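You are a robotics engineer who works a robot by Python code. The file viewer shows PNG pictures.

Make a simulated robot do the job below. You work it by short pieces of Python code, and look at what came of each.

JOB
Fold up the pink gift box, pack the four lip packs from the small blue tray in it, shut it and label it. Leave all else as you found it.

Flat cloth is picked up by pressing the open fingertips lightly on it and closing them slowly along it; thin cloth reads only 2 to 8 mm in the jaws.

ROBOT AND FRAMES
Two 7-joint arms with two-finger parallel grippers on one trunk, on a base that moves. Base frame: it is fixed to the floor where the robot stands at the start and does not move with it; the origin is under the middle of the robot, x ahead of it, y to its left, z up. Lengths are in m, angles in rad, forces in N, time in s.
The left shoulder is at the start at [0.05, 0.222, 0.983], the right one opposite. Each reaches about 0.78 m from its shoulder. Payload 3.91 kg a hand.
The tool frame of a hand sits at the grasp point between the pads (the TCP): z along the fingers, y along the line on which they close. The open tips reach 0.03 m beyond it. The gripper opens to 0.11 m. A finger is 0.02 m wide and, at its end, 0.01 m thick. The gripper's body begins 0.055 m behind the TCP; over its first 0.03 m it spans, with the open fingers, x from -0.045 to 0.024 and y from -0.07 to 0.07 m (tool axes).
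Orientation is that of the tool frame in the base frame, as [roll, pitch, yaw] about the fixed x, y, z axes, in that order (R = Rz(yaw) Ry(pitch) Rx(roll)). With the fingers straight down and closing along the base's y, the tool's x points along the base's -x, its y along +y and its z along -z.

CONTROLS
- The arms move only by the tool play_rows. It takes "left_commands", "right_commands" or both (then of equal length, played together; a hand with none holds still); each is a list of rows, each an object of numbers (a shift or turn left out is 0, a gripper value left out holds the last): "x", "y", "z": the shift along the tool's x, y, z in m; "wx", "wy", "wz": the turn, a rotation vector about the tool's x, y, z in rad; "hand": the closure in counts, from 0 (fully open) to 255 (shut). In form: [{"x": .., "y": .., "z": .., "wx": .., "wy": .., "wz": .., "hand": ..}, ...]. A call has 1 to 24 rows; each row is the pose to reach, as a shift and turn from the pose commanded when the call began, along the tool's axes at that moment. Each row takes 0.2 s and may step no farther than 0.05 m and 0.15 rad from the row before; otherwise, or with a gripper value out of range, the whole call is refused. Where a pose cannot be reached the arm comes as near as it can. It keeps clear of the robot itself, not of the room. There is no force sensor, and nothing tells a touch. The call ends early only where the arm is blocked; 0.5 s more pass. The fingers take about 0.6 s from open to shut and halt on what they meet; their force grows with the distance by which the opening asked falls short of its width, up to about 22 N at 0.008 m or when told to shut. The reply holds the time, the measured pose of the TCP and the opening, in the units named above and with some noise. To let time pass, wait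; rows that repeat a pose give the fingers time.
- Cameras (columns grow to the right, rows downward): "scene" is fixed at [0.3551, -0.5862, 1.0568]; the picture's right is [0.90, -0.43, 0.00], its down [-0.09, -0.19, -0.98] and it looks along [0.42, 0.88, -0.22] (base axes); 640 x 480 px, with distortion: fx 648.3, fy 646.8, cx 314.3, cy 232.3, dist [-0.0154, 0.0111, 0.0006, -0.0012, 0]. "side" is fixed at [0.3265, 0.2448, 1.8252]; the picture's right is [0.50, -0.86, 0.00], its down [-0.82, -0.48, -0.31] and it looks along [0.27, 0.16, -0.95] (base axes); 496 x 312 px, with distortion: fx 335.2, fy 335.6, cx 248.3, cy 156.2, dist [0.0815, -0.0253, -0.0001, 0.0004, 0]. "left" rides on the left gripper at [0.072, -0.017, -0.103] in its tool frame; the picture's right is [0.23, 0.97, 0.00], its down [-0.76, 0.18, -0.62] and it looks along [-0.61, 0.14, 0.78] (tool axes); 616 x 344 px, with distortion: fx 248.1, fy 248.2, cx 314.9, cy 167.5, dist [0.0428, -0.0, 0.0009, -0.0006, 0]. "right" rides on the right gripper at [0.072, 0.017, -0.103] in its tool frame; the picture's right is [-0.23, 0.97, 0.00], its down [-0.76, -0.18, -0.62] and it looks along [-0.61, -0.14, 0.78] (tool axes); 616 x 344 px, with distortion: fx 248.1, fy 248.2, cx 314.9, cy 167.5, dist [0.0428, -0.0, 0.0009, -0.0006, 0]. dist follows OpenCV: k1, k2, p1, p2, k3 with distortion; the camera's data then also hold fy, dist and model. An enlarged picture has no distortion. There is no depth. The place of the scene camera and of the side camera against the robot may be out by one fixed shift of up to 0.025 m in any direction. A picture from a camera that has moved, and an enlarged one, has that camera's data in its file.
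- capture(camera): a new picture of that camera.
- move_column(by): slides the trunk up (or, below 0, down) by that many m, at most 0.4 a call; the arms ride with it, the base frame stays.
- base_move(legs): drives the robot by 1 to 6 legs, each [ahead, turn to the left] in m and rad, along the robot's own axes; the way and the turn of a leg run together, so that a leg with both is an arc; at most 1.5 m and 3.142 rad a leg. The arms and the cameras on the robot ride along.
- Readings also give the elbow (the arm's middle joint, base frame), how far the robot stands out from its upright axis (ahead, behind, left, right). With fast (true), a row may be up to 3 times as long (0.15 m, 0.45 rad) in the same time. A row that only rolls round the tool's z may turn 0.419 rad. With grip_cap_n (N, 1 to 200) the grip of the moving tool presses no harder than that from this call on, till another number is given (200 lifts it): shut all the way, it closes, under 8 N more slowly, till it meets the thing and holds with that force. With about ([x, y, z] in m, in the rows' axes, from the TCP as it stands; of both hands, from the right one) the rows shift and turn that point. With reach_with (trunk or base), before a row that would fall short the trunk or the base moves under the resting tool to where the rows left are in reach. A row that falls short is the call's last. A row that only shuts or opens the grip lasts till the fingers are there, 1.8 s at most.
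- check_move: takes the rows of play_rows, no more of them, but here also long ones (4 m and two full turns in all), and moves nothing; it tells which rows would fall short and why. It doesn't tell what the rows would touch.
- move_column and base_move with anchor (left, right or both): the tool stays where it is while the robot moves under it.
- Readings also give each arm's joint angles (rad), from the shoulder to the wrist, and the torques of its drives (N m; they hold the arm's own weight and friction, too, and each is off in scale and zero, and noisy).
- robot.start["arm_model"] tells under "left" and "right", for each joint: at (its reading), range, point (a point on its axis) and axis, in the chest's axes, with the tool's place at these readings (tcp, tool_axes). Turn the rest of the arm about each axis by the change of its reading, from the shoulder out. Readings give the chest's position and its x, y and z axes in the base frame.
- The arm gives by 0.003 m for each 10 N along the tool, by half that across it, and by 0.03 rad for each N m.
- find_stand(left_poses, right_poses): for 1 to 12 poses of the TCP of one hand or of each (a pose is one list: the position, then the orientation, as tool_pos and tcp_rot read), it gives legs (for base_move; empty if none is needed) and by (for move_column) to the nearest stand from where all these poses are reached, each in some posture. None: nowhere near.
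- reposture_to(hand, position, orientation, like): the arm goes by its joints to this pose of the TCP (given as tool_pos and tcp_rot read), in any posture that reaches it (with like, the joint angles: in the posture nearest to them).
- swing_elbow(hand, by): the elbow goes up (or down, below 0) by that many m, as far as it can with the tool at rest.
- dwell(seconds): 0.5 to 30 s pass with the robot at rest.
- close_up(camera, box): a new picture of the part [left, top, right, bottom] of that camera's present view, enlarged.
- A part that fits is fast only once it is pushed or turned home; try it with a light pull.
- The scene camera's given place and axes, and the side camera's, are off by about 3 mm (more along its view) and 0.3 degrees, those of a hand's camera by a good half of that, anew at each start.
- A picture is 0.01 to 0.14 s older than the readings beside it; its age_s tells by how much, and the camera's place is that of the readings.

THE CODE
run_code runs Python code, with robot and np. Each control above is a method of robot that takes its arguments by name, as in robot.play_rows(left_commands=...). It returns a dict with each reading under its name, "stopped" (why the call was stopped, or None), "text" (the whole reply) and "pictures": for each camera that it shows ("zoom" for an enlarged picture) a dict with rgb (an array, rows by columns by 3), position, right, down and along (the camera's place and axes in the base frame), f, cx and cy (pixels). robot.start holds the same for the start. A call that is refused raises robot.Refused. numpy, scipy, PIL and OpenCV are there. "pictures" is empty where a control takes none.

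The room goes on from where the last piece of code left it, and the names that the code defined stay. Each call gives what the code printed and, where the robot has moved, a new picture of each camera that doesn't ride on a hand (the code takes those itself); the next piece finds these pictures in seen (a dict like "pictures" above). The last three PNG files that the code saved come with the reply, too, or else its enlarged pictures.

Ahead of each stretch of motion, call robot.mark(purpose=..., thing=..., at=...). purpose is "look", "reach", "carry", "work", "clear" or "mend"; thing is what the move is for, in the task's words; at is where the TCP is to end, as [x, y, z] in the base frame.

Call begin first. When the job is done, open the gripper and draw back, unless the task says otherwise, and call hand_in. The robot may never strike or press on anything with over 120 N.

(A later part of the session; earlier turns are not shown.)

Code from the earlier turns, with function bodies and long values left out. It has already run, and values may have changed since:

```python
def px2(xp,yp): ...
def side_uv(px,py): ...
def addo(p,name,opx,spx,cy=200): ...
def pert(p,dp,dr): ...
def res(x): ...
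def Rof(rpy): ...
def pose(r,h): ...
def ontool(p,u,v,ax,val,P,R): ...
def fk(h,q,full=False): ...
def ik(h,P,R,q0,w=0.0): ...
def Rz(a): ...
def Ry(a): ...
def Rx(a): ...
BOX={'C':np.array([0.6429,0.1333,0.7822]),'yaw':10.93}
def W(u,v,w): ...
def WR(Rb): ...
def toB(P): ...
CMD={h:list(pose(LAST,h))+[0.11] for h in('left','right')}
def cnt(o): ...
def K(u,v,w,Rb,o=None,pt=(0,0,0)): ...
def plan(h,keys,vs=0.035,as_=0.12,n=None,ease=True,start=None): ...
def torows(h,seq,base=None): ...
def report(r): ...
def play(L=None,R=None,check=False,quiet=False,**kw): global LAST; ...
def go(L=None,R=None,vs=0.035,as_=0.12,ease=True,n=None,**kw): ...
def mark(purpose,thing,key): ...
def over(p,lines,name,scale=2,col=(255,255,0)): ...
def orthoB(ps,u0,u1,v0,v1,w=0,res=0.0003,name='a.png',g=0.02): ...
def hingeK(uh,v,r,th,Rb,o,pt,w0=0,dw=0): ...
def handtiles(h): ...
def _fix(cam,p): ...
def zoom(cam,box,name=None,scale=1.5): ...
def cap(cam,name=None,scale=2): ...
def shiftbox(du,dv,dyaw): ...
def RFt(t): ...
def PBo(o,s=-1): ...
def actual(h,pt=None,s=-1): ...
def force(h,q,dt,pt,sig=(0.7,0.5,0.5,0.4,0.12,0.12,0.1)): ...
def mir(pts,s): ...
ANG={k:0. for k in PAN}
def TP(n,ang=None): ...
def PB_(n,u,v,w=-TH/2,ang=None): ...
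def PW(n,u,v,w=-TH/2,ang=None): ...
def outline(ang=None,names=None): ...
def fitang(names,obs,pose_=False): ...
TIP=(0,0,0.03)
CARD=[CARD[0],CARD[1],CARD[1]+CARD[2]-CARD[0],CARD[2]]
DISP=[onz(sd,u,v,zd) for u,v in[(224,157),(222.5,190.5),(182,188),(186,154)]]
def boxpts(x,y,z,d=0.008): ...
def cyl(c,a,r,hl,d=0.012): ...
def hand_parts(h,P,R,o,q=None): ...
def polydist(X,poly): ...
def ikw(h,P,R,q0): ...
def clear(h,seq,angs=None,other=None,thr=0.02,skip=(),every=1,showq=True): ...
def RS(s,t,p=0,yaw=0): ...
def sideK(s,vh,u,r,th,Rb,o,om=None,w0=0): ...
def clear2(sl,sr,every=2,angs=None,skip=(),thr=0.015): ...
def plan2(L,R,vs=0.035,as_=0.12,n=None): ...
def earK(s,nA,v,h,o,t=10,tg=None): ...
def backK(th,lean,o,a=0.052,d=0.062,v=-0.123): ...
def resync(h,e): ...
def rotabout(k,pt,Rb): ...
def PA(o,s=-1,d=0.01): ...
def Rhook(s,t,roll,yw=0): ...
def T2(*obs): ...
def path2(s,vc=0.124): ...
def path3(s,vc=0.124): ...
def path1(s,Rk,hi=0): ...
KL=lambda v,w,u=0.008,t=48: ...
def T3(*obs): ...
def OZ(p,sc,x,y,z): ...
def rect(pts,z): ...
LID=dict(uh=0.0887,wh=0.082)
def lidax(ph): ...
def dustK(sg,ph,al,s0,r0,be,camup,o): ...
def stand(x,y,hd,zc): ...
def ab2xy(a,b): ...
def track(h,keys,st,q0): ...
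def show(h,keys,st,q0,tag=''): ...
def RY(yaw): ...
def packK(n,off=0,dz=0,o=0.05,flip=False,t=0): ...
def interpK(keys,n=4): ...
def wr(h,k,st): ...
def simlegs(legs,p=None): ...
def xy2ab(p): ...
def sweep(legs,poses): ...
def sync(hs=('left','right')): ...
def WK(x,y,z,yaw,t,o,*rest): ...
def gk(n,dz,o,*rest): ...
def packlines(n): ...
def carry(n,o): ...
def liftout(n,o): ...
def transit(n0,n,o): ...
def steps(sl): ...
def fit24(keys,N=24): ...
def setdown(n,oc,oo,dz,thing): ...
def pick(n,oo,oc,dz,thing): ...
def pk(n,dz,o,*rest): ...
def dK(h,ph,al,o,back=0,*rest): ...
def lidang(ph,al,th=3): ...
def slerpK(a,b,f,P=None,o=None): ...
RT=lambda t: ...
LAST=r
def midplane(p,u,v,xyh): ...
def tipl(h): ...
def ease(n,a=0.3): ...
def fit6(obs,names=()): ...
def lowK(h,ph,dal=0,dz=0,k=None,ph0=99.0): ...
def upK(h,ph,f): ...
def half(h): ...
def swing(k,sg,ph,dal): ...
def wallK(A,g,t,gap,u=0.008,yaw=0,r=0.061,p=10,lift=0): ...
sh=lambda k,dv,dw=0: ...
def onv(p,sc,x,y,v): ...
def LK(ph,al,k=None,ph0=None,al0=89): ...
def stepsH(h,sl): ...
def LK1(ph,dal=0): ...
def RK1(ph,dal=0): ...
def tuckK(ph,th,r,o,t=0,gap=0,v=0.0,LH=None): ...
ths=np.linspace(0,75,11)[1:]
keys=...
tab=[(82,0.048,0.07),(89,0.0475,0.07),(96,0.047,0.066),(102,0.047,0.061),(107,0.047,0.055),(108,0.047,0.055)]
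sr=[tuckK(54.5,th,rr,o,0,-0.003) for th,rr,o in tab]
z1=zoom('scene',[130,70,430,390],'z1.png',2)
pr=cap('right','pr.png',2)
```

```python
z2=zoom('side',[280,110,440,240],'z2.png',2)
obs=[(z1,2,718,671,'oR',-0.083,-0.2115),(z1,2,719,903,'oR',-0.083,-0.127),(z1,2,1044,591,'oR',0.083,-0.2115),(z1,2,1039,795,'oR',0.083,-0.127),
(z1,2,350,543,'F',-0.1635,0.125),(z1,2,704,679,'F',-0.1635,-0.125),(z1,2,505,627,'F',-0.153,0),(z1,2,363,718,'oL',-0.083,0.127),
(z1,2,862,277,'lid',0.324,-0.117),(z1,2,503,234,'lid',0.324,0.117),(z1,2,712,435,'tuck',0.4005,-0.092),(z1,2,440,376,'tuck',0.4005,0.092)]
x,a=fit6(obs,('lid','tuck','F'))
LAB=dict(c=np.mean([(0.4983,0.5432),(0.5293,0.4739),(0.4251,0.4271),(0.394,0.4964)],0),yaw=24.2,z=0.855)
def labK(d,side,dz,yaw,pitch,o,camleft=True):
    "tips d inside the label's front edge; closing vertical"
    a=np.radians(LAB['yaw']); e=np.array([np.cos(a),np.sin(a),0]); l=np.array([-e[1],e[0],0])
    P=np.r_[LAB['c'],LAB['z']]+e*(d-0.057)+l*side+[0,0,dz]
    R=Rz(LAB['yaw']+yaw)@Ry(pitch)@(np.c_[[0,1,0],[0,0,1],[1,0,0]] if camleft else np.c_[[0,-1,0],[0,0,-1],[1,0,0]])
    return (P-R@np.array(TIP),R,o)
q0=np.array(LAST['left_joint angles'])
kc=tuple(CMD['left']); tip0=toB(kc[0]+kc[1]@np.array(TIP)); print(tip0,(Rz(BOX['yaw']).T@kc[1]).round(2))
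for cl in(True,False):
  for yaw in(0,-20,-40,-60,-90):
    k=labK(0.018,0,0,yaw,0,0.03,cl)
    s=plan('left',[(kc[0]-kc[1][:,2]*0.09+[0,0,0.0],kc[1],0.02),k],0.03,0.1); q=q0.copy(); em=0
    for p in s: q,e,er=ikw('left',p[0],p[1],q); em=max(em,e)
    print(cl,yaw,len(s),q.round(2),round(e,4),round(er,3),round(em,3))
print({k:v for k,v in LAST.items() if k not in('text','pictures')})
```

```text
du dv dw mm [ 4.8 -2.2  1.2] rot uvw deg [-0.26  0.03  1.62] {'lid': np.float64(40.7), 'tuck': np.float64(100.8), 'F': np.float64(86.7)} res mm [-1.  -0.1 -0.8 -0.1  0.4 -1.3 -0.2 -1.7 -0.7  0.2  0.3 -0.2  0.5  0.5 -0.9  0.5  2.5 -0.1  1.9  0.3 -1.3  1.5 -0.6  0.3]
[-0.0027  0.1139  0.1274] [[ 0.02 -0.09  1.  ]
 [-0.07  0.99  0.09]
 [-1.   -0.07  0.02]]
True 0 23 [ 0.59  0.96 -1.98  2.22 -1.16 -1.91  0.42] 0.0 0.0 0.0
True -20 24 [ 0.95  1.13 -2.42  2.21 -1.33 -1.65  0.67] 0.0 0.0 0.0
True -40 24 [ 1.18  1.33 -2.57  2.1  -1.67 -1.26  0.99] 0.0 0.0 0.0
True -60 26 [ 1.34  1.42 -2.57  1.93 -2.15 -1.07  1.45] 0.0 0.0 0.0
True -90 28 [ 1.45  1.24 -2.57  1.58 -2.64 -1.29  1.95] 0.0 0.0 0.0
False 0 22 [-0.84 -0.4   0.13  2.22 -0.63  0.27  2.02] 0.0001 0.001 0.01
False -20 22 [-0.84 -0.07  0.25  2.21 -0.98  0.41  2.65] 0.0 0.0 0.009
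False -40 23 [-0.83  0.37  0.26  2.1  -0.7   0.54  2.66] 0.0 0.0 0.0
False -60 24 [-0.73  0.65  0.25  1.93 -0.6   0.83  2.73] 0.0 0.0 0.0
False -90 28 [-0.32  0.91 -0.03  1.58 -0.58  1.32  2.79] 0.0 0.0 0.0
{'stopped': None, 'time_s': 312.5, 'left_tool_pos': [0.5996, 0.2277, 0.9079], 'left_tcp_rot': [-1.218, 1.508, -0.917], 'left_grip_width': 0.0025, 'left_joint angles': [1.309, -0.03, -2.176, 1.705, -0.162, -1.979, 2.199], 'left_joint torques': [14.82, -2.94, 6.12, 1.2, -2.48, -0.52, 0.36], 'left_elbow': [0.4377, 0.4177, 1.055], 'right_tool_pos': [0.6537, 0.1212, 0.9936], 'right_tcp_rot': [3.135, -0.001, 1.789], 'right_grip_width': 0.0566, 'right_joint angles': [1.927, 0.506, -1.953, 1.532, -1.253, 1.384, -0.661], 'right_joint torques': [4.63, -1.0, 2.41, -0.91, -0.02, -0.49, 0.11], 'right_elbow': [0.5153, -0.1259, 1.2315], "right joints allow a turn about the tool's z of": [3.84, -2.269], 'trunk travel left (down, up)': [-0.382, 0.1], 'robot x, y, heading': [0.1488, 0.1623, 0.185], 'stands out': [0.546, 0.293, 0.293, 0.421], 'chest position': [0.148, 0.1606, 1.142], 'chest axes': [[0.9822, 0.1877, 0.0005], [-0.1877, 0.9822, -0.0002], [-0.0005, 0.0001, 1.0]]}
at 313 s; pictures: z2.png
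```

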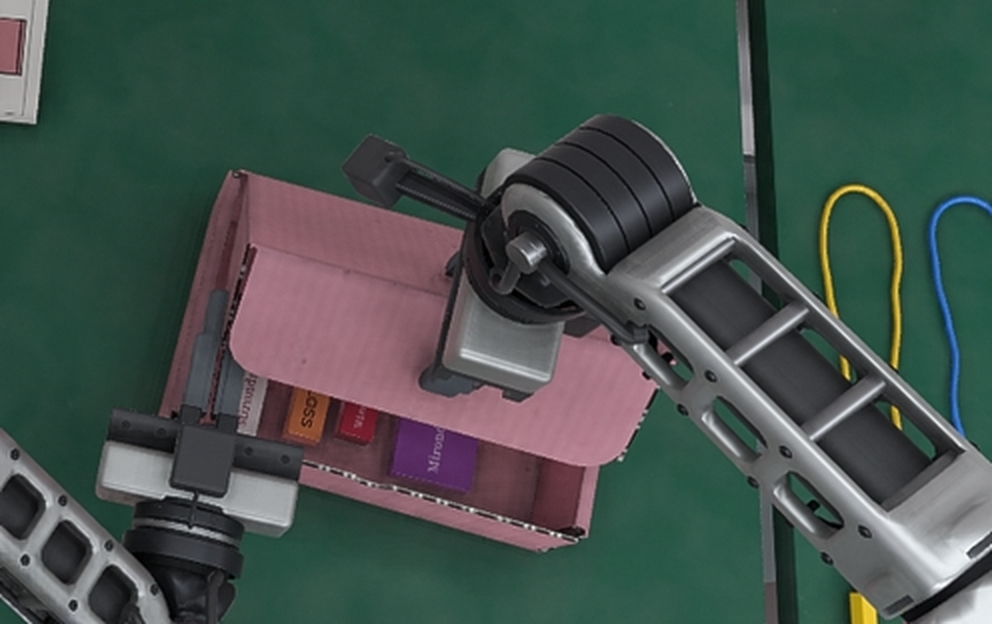

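```python
kr=tuple(CMD['right']); kc=tuple(CMD['left'])
r0=(kr[0]+[0,0,0.001],kr[1],0.050); r1=(kr[0]+[0,0,0.004],kr[1],0.050)
zl=kc[1][:,2]
lw=plan('left',[(kc[0]-zl*0.075+[0,0,-0.001],kc[1],0.018),(kc[0]-zl*0.13+Rz(BOX['yaw'])@np.array([0,0.03,0.012]),Rz(4)@kc[1],0.018)],0.025,0.1,start=(kc[0],kc[1],0.018))
sl=[kc,kc,(kc[0],kc[1],0.018),(kc[0],kc[1],0.018)]+lw
sr=[r0,r0,r1]
clear2(sl,[r1],every=2,skip=('dL',),angs=lidang(53,92,106))
c=robot.check_move(left_commands=torows('left',sl)[0]); print(c['text'])
if c['text'].startswith('every'):
    mark('work','tuck flap of the lid',r0); play(None,[r0],quiet=True)
    mark('clear','left dust flap',sl[-1])
    r=play(sl[2:],[r1])
    z1=zoom('scene',[130,70,430,390],'z1.png',2)
    z2=zoom('side',[280,110,440,240],'z2.png',2)
    pl=cap('left','pl.png',2)
```

```text
0 [ 1.7  -1.97  2.2 ] [ 1.53  1.38 -0.66] r.fingers-lid 4, r.fingers-tuck 1
2 [ 1.7  -1.97  2.2 ] [ 1.53  1.38 -0.66] r.fingers-lid 4, r.fingers-tuck 1
4 [ 1.73 -2.01  2.1 ] [ 1.53  1.38 -0.66] r.fingers-lid 4, r.fingers-tuck 1
6 [ 1.79 -2.01  1.8 ] [ 1.53  1.38 -0.66] r.fingers-lid 4, r.fingers-tuck 1
8 [ 1.88 -2.01  1.61] [ 1.53  1.38 -0.66] r.fingers-lid 4, r.fingers-tuck 1
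10 [ 1.97 -2.01  1.46] [ 1.53  1.38 -0.66] r.fingers-lid 4, r.fingers-tuck 1
every row is in reach
t 316.5 stopped None chest z 1.1397
L box [-0.1622  0.131   0.135 ] err_mm [-0.2  1.  -1.8] rot_err [ 0.005  0.002 -0.006] grip 0.0184 q [ 0.57  0.13 -1.73  1.98 -1.11 -2.01  1.46] tq [ 6.1 -3.5  3.7  3.1 -1.2  0.2  0.2]
R box [-0.003  -0.0016  0.2091] err_mm [ 1.  -1.6  2. ] rot_err [0.001 0.008 0.003] grip 0.0518 q [ 1.92  0.5  -1.95  1.52 -1.24  1.4  -0.67] tq [ 8.6  0.4  5.1 -2.  -0.3 -0.5 -0.1]
at 317 s; pictures: scene, side, z1.png, z2.png, pl.png
```

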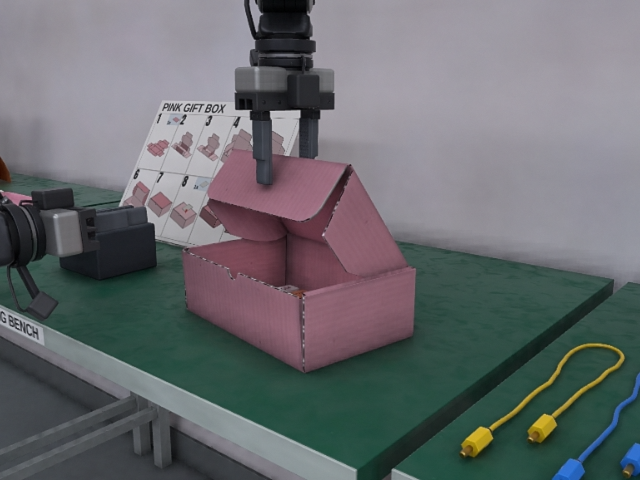

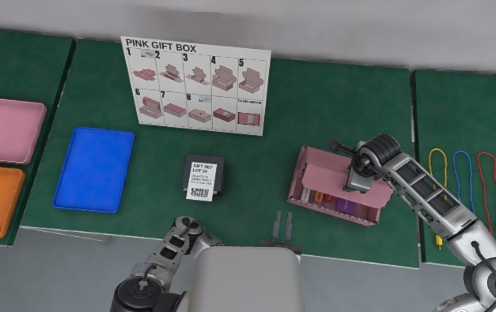

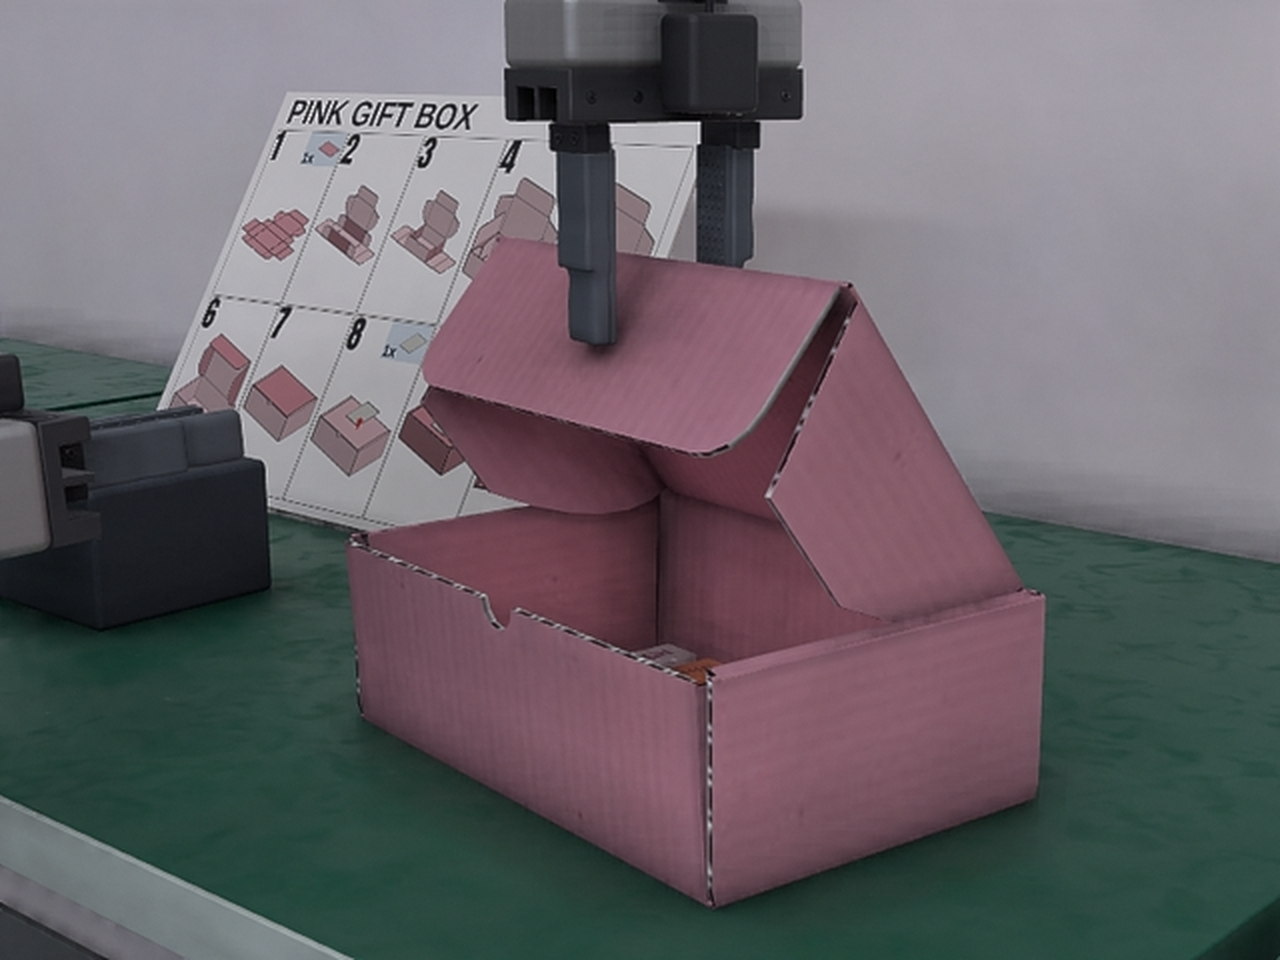

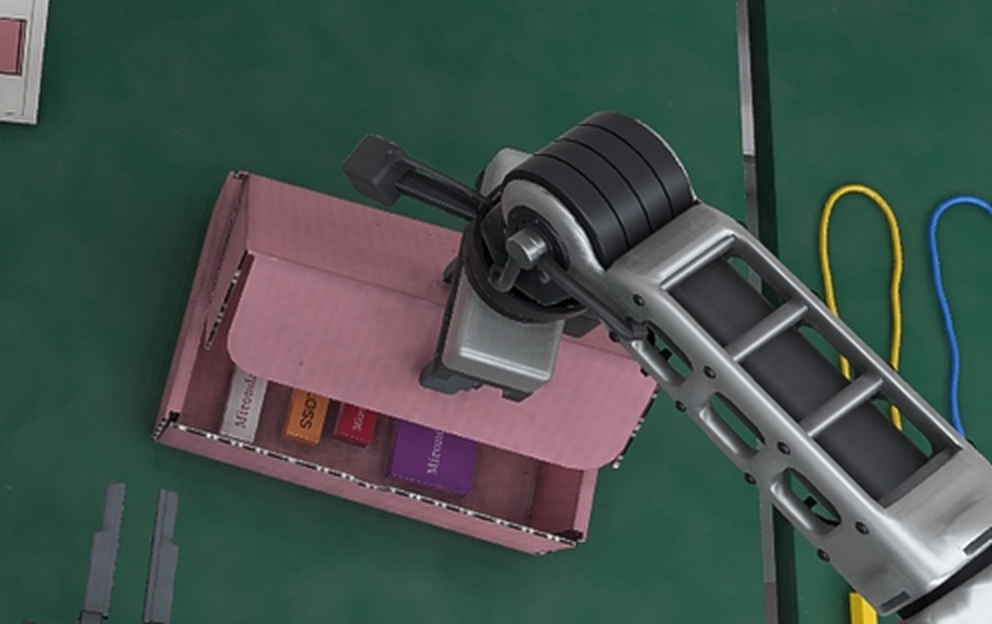

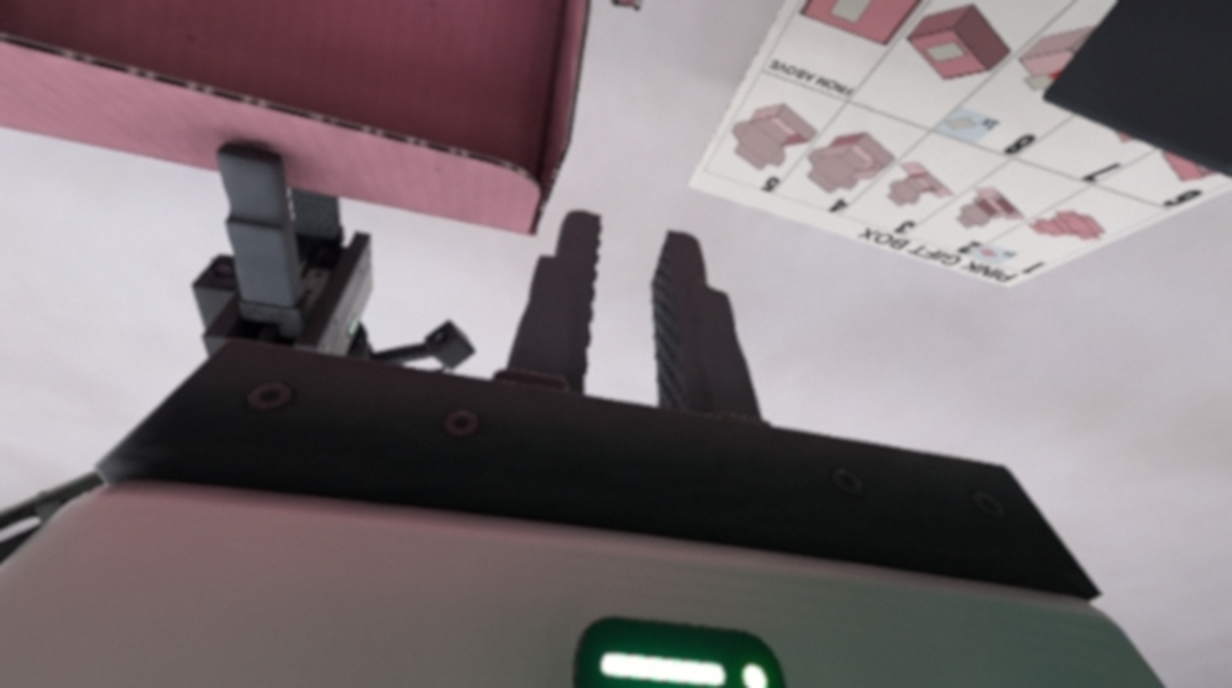

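```python
obs=[(z1,2,710,674,'oR',-0.083,-0.2115),(z1,2,711,905,'oR',-0.083,-0.127),(z1,2,1041,593,'oR',0.083,-0.2115),(z1,2,1036,797,'oR',0.083,-0.127),
(z1,2,349,544,'F',-0.1635,0.125),(z1,2,699,683,'F',-0.1635,-0.125),(z1,2,501,628,'F',-0.153,0),(z1,2,362,717,'oL',-0.083,0.127),
(z1,2,849,286,'lid',0.324,-0.117),(z1,2,497,238,'lid',0.324,0.117),(z1,2,708,454,'tuck',0.4005,-0.092),(z1,2,441,389,'tuck',0.4005,0.092),
(z2,2,154,438,'oL',-0.083,0.2115),(z2,2,236,172,'oL',0.083,0.2115),(z2,2,577,543,'F',-0.1635,-0.125),(z2,2,250,252,'lid',0.324,0.117)]
x,a=fit6(obs,('lid','tuck','F','B'))
```

```text
du dv dw mm [ 3.9  2.  -0.2] rot uvw deg [-0.01 -0.7   1.63] {'lid': np.float64(40.7), 'tuck': np.float64(105.9), 'F': np.float64(88.4), 'B': np.float64(85.2)} res mm [-2.3  1.5 -1.3  1.  -2.8 -1.7 -2.8 -2.7 -1.5  0.7  0.1  0.3  0.4  1.6 -3.   1.8  1.8 -1.3 -0.5 -0.2 -0.3  1.  -0.9  0.5 11.  -9.8 -2.1  3.   1.3
 -1.1 -0.8 -0.2]
at 317 s; pictures: none, as the robot has not moved
```

```python
obs2=obs[:12]+obs[13:]+[(z2,2,165,424,'F',-0.1635,0.125)]
x,a=fit6(obs2,('lid','tuck','F','B'))
shiftbox(x[0]/1000,x[1]/1000,x[5])
for n in('lid','tuck','F','B'): ANG[n]=a[n]
h=PB_('lid',0.164,0); LID.update(uh=h[0],wh=h[2]); PH2=180-ANG['B']-ANG['lid']; print(LID,PH2)
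kr2=tuple(CMD['right'])
print('tips',actual('right',TIP),'crease',PB_('tuck',0.324,0))
def RK2(ph): return rotabout(kr2,(LID['uh'],0,LID['wh']),Ry(ph-PH2))
for ph in(45,35,30,27,24,22):
    aa=dict(ANG); aa['lid']=180-ANG['B']-ph
    k=RK2(ph); y=k[1][:,1]*np.sign((Rz(BOX['yaw']).T@k[1][:,1])[0])
    print(ph,'tuck tip',PB_('tuck',0.4005,0,ang=aa).round(4),'front finger outer',toB(k[0]+k[1]@np.array(TIP)-y*0.036).round(4),'F top',PB_('F',-0.1635,0.05,ang=aa).round(4))
phs=PH2+(24-PH2)*ease(9); sr=[RK2(p) for p in phs]; print(stepsH('right',sr))
clear2([tuple(CMD['left'])],sr,every=2,angs=[dict(lid=180-ANG['B']-p) for p in phs])
print(robot.check_move(right_commands=torows('right',sr)[0])['text'])
```

```text
du dv dw mm [ 6.9  2.4 -1.2] rot uvw deg [0.05 0.24 1.18] {'lid': np.float64(35.0), 'tuck': np.float64(107.8), 'F': np.float64(85.6), 'B': np.float64(90.5)} res mm [ 0.2  0.1 -0.2 -0.3 -0.1  0.3 -1.2 -0.6 -0.8  0.  -1.3  0.1  0.4  1.  -0.1  0.3  0.6 -1.2 -0.  -0.5 -1.2  1.5 -0.3  0.5 -0.7 -1.2  0.1 -0.6 -0.8
 -1.1  4.5  0. ]
{'uh': np.float64(0.08078790495823544), 'wh': np.float64(0.08109692673458507)} 54.502998159651696
tips [-0.0102 -0.0037  0.1791] crease [-0.0121  0.      0.2114]
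45 tuck tip [-0.0674  0.      0.1262] front finger outer [-0.061  -0.0014  0.1547] F top [-0.0878  0.05    0.0804]
35 tuck tip [-0.0729  0.      0.0998] front finger outer [-0.0716 -0.0014  0.129 ] F top [-0.0878  0.05    0.0804]
30 tuck tip [-0.074   0.      0.0863] front finger outer [-0.0752 -0.0014  0.1155] F top [-0.0878  0.05    0.0804]
27 tuck tip [-0.0741  0.      0.0782] front finger outer [-0.0768 -0.0014  0.1073] F top [-0.0878  0.05    0.0804]
24 tuck tip [-0.0737  0.      0.0701] front finger outer [-0.078  -0.0014  0.099 ] F top [-0.0878  0.05    0.0804]
22 tuck tip [-0.0732  0.      0.0647] front finger outer [-0.0785 -0.0014  0.0935] F top [-0.0878  0.05    0.0804]
(np.float64(0.012), 0.077)
0 [ 1.98 -2.01  1.45] [ 1.6   1.34 -0.61] r.fingers-lid 1, r.fingers-tuck 1
2 [ 1.98 -2.01  1.45] [ 1.77  1.24 -0.47] r.fingers-lid 1, r.fingers-tuck 1
4 [ 1.98 -2.01  1.45] [ 1.96  1.14 -0.27] r.fingers-lid 1, r.fingers-tuck 1
6 [ 1.98 -2.01  1.45] [ 2.1   1.11 -0.06] r.fingers-lid 1, r.fingers-tuck 1
8 [ 1.98 -2.01  1.45] [2.18 1.12 0.08] r.fingers-lid 1, r.fingers-tuck 1
every row is in reach
at 317 s; pictures: scene, side
```

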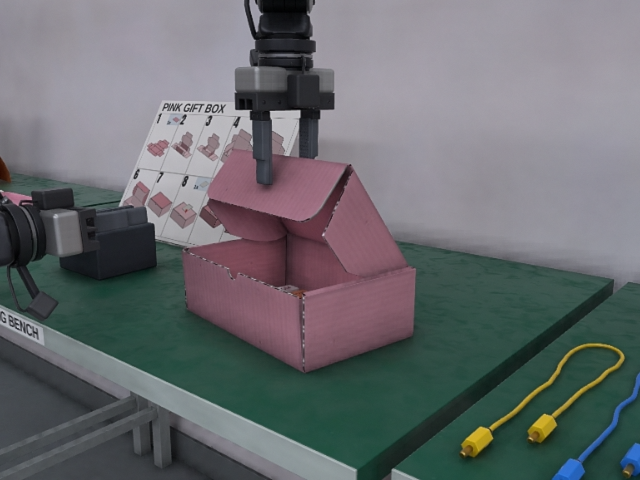

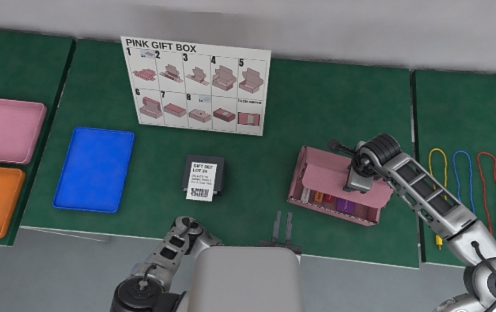

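```python
phs=PH2+(23-PH2)*ease(9); sr=[RK2(p) for p in phs]
mark('work','lid of the pink gift box',sr[-1])
r=play(None,sr)
ANG['lid']=180-ANG['B']-23
z1=zoom('scene',[150,160,430,390],'z1.png',2)
over(z1,outline(names=['F','B','oL','oR','lid','dR','tuck'])+tipl('right'),'z1o.png',2)
z2=zoom('side',[280,110,440,240],'z2.png',2)
```

```text
t 318.8 stopped None chest z 1.1408
L box [-0.1666  0.1323  0.1354] err_mm [-0.4  1.2 -1.4] rot_err [ 0.006  0.003 -0.007] grip 0.0184 q [ 0.57  0.13 -1.73  1.98 -1.11 -2.01  1.46] tq [ 6.7 -3.3  3.7  3.2 -1.2  0.2  0.1]
R box [-0.0626 -0.0034  0.1433] err_mm [ 0.7 -1.2  2.7] rot_err [0.004 0.008 0.004] grip 0.0512 q [ 1.92  0.67 -2.16  2.18 -2.16  1.09  0.11] tq [ 6.7  1.5  4.8 -1.8 -0.7  0.2 -0.2]
at 319 s; pictures: scene, side, z1.png, z1o.png, z2.png
```

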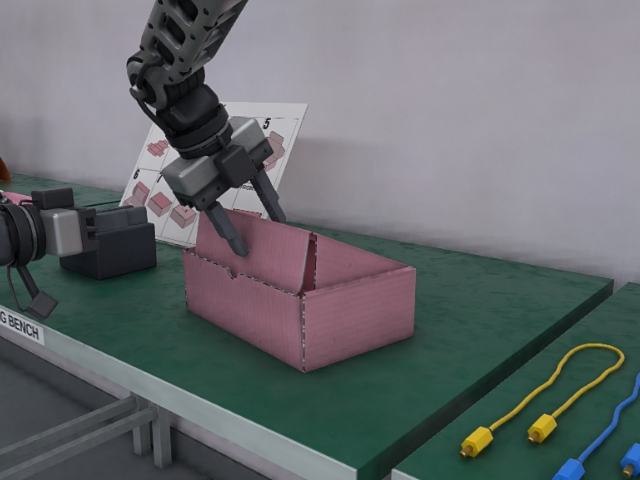

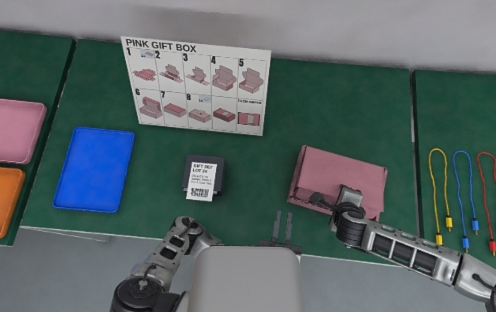

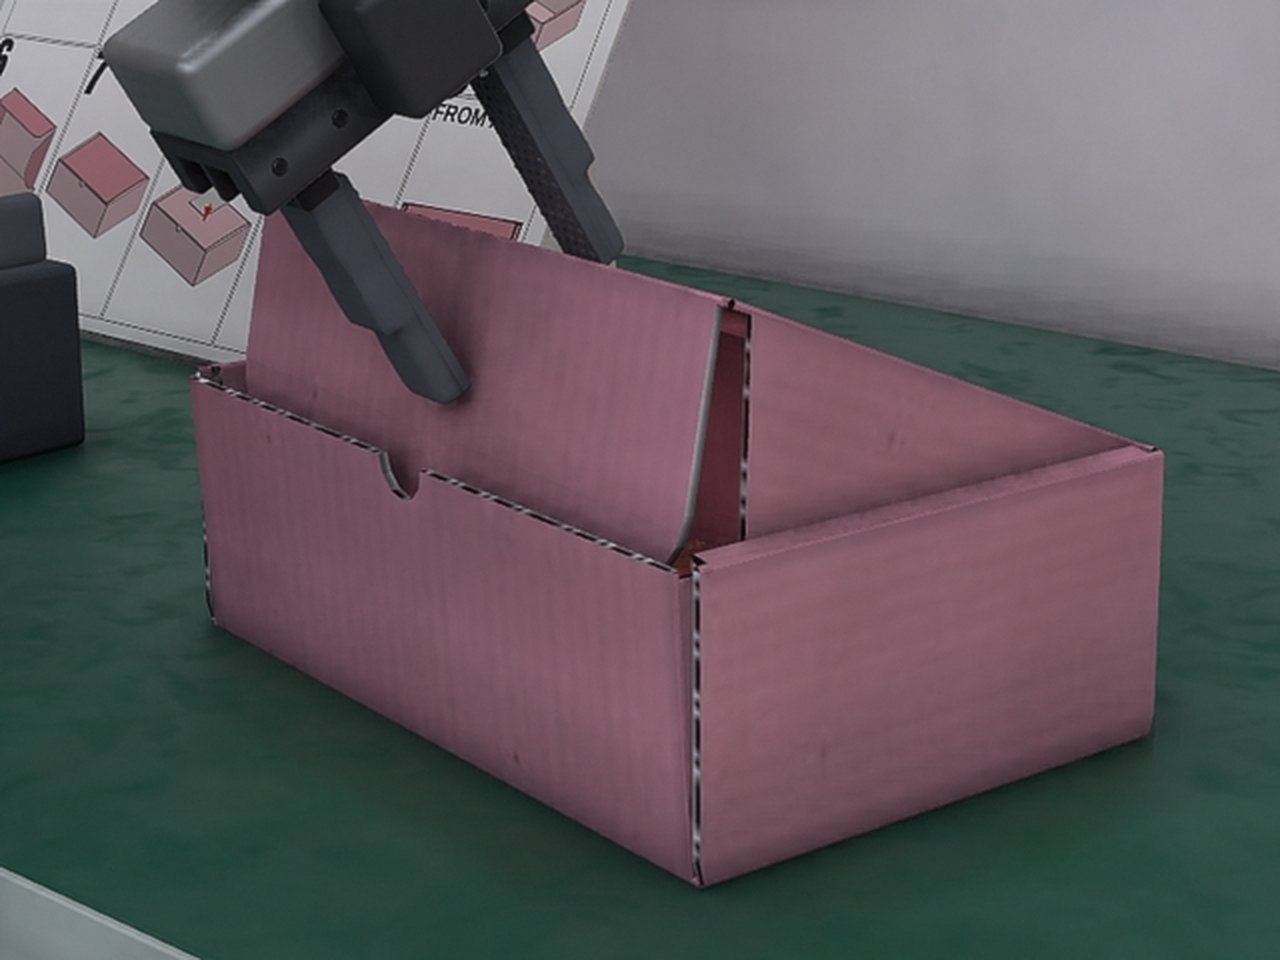

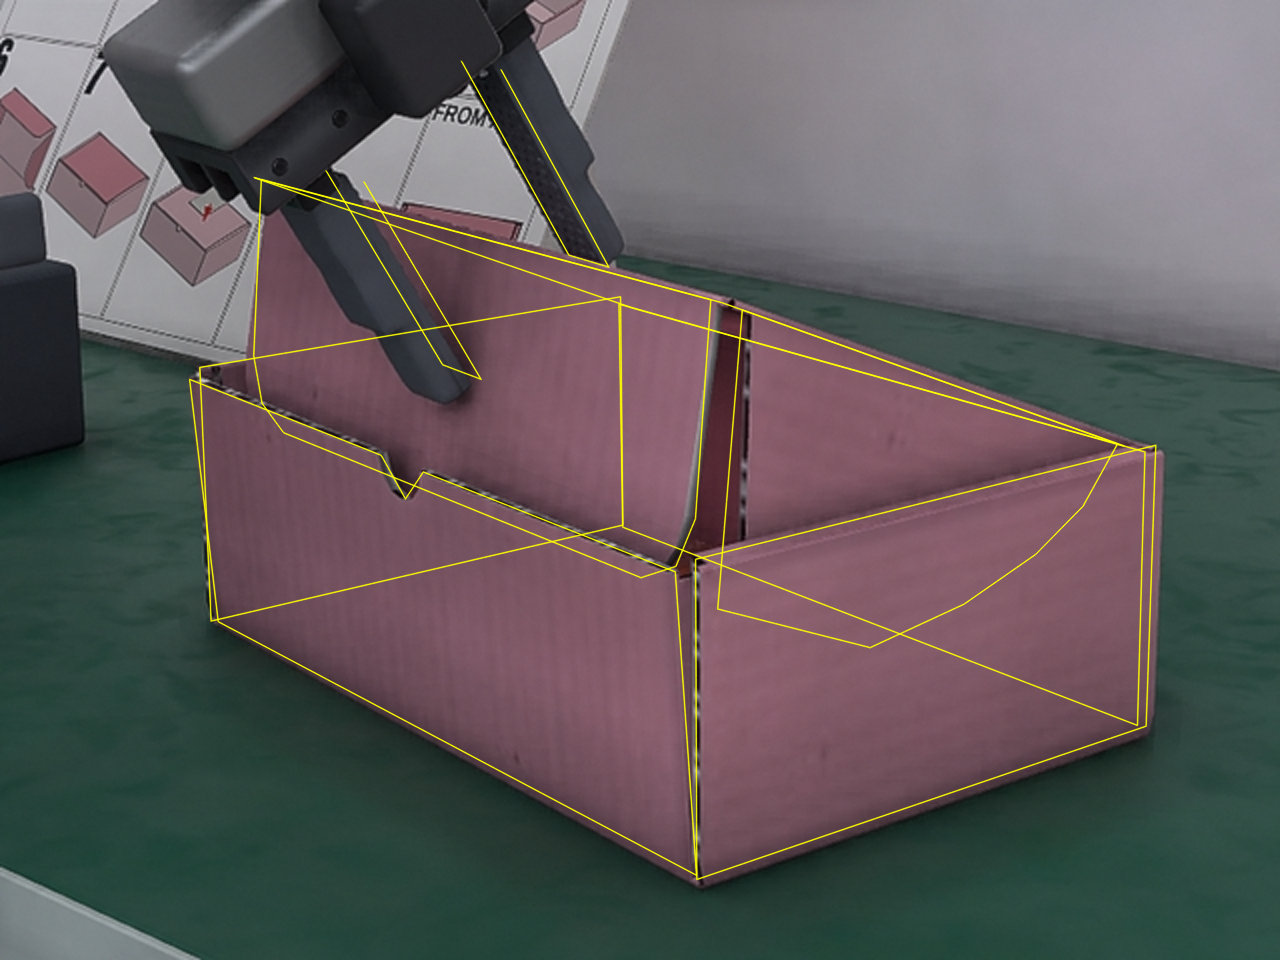

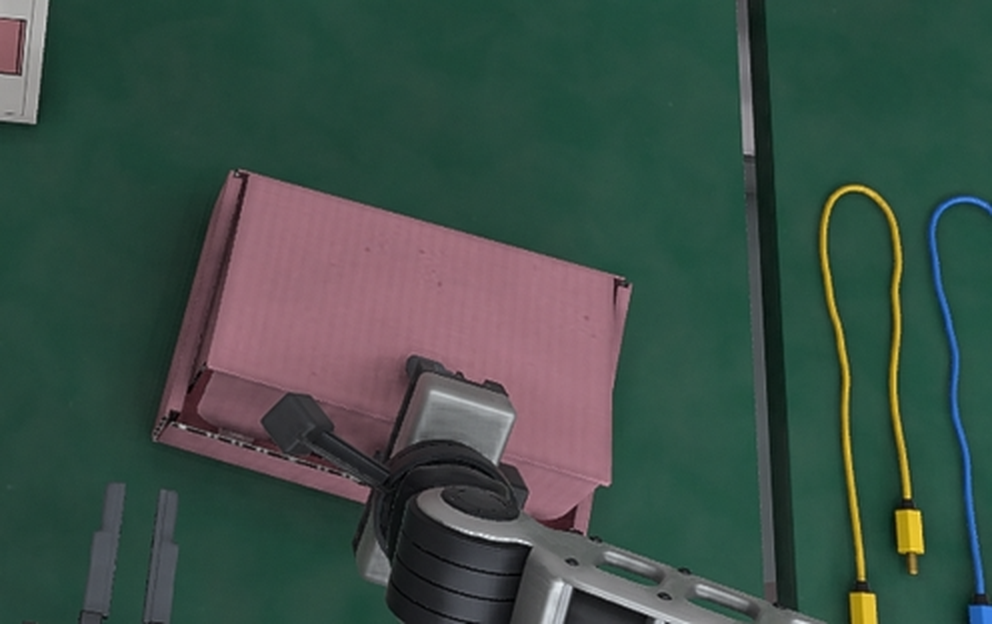

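```python
kc=tuple(CMD['right']); Rb=Rz(BOX['yaw']).T@kc[1]; sy=np.sign(Rb[0,1])
pr0=toB(kc[0]+kc[1]@np.array([0,sy*0.025,0.03])); print(pr0,sy)
H=np.array([0.083,0,0.081]); d=pr0-H; rad=np.hypot(d[0],d[2]); a0=np.degrees(np.arctan2(d[2],-d[0])); print(rad,a0)
tab=[(a0-1,30,0.050),(a0-3,26,0.058),(a0-5,21,0.066),(a0-8,16,0.072),(a0-11,11,0.072),(a0-14,7,0.072),(a0-17,4,0.072),(a0-20,2,0.072),(0.0,0,0.072),(-1.8,0,0.072),(-2.8,0,0.072)]
sr=[K(H[0]-rad*np.cos(np.radians(a)),pr0[1],H[2]+rad*np.sin(np.radians(a)),RT(t),o,(0,sy*o/2,0.03)) for a,t,o in tab]
print(stepsH('right',sr))
for (a,t,o),k in zip(tab,sr): print(round(a,1),toB(k[0]+k[1]@np.array([0,-sy*o/2,0.03])).round(4),toB(k[0]+k[1]@np.array([0,sy*o/2,0.03])).round(4))
mark('work','lid of the pink gift box',sr[-1])
r=play(None,sr)
ANG['lid']=180-ANG['B']; ANG['tuck']=88
z1=zoom('scene',[150,160,430,390],'z1.png',2)
z2=zoom('side',[280,110,440,240],'z2.png',2)
pr=cap('right','pr.png',2)
```

```text
[-0.0263 -0.0027  0.1281] 1.0
0.11899193741816329 23.327568134534715
(np.float64(0.006), 0.087)
22.3 [-0.0704 -0.0027  0.1012] [-0.0271 -0.0027  0.1262]
20.3 [-0.0807 -0.0027  0.0969] [-0.0286 -0.0027  0.1223]
18.3 [-0.0916 -0.0027  0.0948] [-0.03   -0.0027  0.1184]
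15.3 [-0.101  -0.0027  0.0926] [-0.0318 -0.0027  0.1125]
12.3 [-0.1039 -0.0027  0.0927] [-0.0332 -0.0027  0.1064]
9.3 [-0.1059 -0.0027  0.0915] [-0.0344 -0.0027  0.1003]
6.3 [-0.1071 -0.0027  0.0891] [-0.0353 -0.0027  0.0941]
3.3 [-0.1077 -0.0027  0.0854] [-0.0358 -0.0027  0.0879]
0.0 [-0.108  -0.0027  0.081 ] [-0.036  -0.0027  0.081 ]
-1.8 [-0.1079 -0.0027  0.0773] [-0.0359 -0.0027  0.0773]
-2.8 [-0.1078 -0.0027  0.0752] [-0.0358 -0.0027  0.0752]
t 321.3 stopped None chest z 1.1389
L box [-0.1669  0.1322  0.1355] err_mm [-0.6  1.1 -1.3] rot_err [ 0.005  0.002 -0.005] grip 0.0184 q [ 0.57  0.13 -1.73  1.98 -1.11 -2.02  1.45] tq [ 6.6 -2.9  3.6  3.1 -1.2  0.2  0.2]
R box [-0.0713 -0.0035  0.1093] err_mm [ 0.5 -0.9  4.1] rot_err [ 0.001 -0.003  0.001] grip 0.0719 q [ 1.83  0.57 -2.1   1.82 -1.44  1.15 -0.46] tq [ 6.4  0.1  3.2 -0.6 -0.1 -0.1 -0.1]
at 321 s; pictures: scene, side, z1.png, z2.png, pr.png
```

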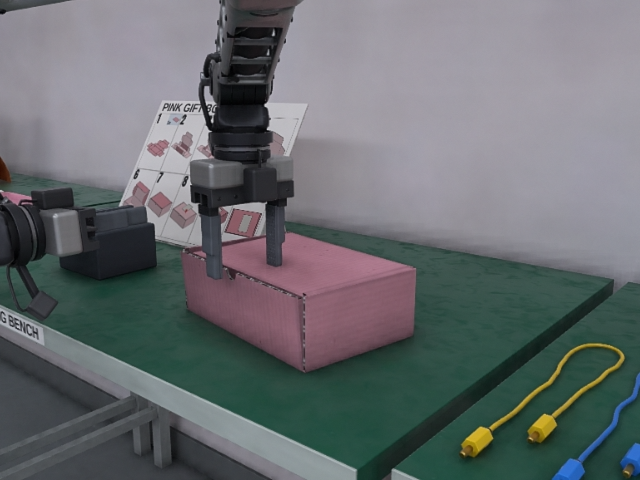

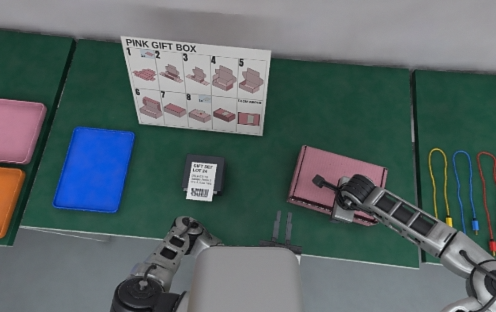

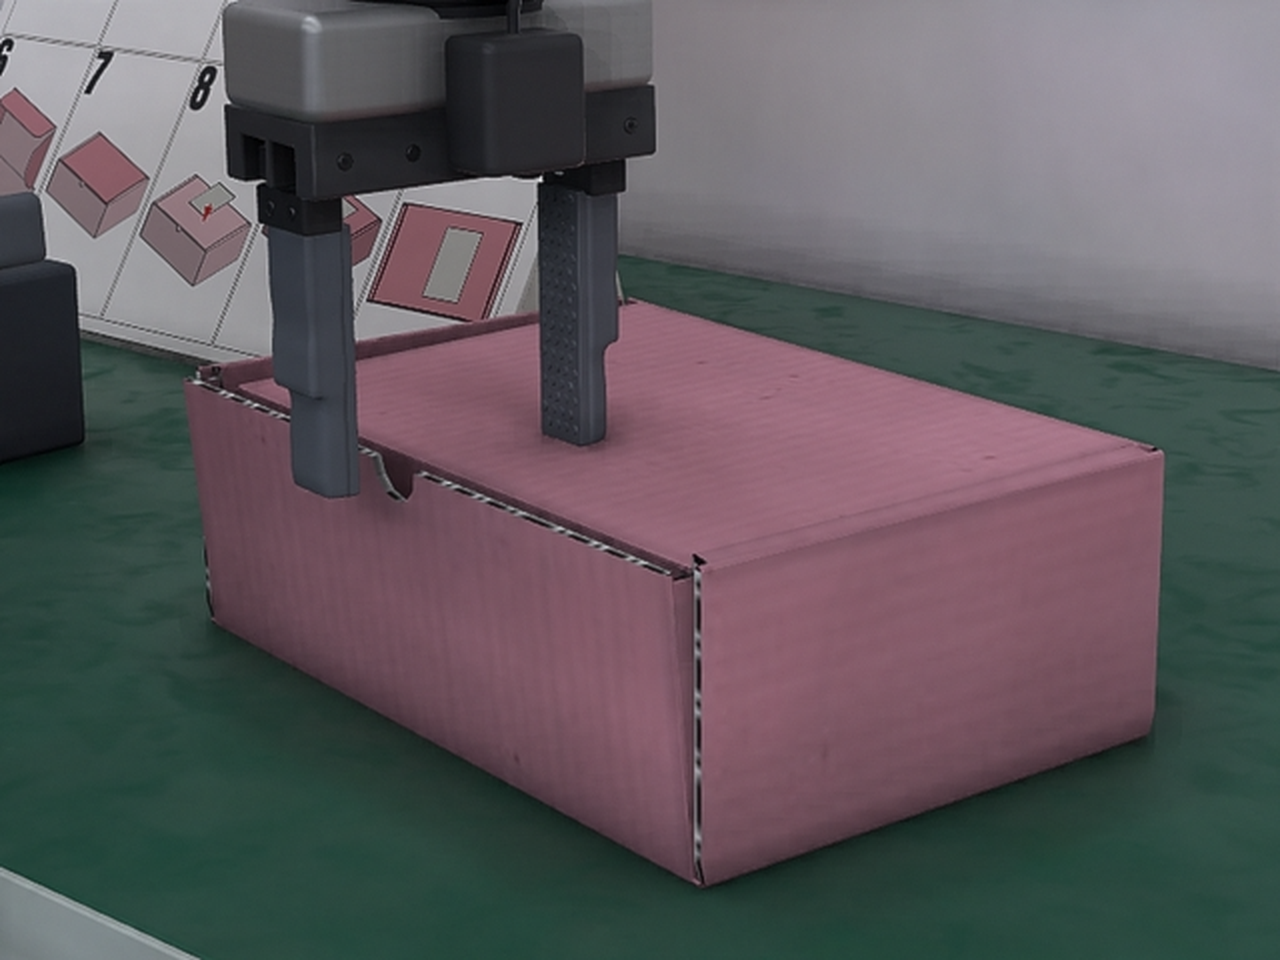

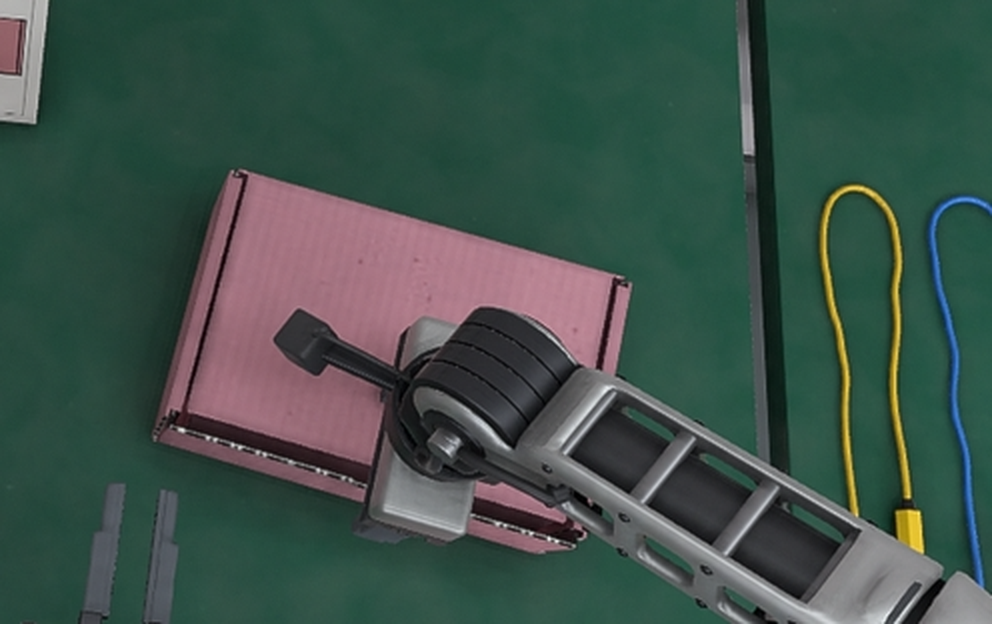

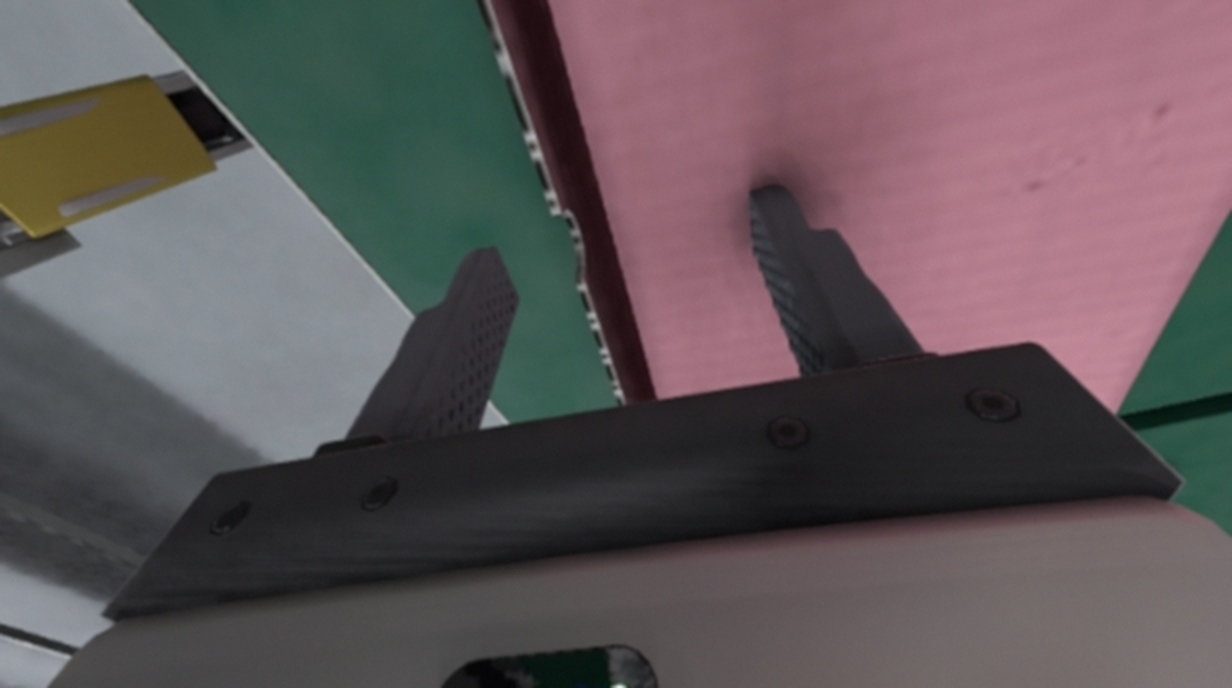

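```python
zl=zoom('side',[170,140,240,215],'zl.png',2)
zc=zoom('side',[185,100,275,135],'zc.png',2)
zs=zoom('scene',[195,195,285,250],'zs.png',2)
print(DISP,CARD)
```

```text
[array([0.5604, 0.4668, 0.856 ]), array([0.4686, 0.4158, 0.856 ]), array([0.4146, 0.5243, 0.856 ]), array([0.5099, 0.5732, 0.856 ])] [array([0.8438, 0.4714, 1.0451]), array([0.7089, 0.4094, 0.7831]), array([0.536 , 0.788 , 0.7851]), array([0.6709, 0.85  , 1.0471])]
at 321 s; pictures: zl.png, zc.png, zs.png
```

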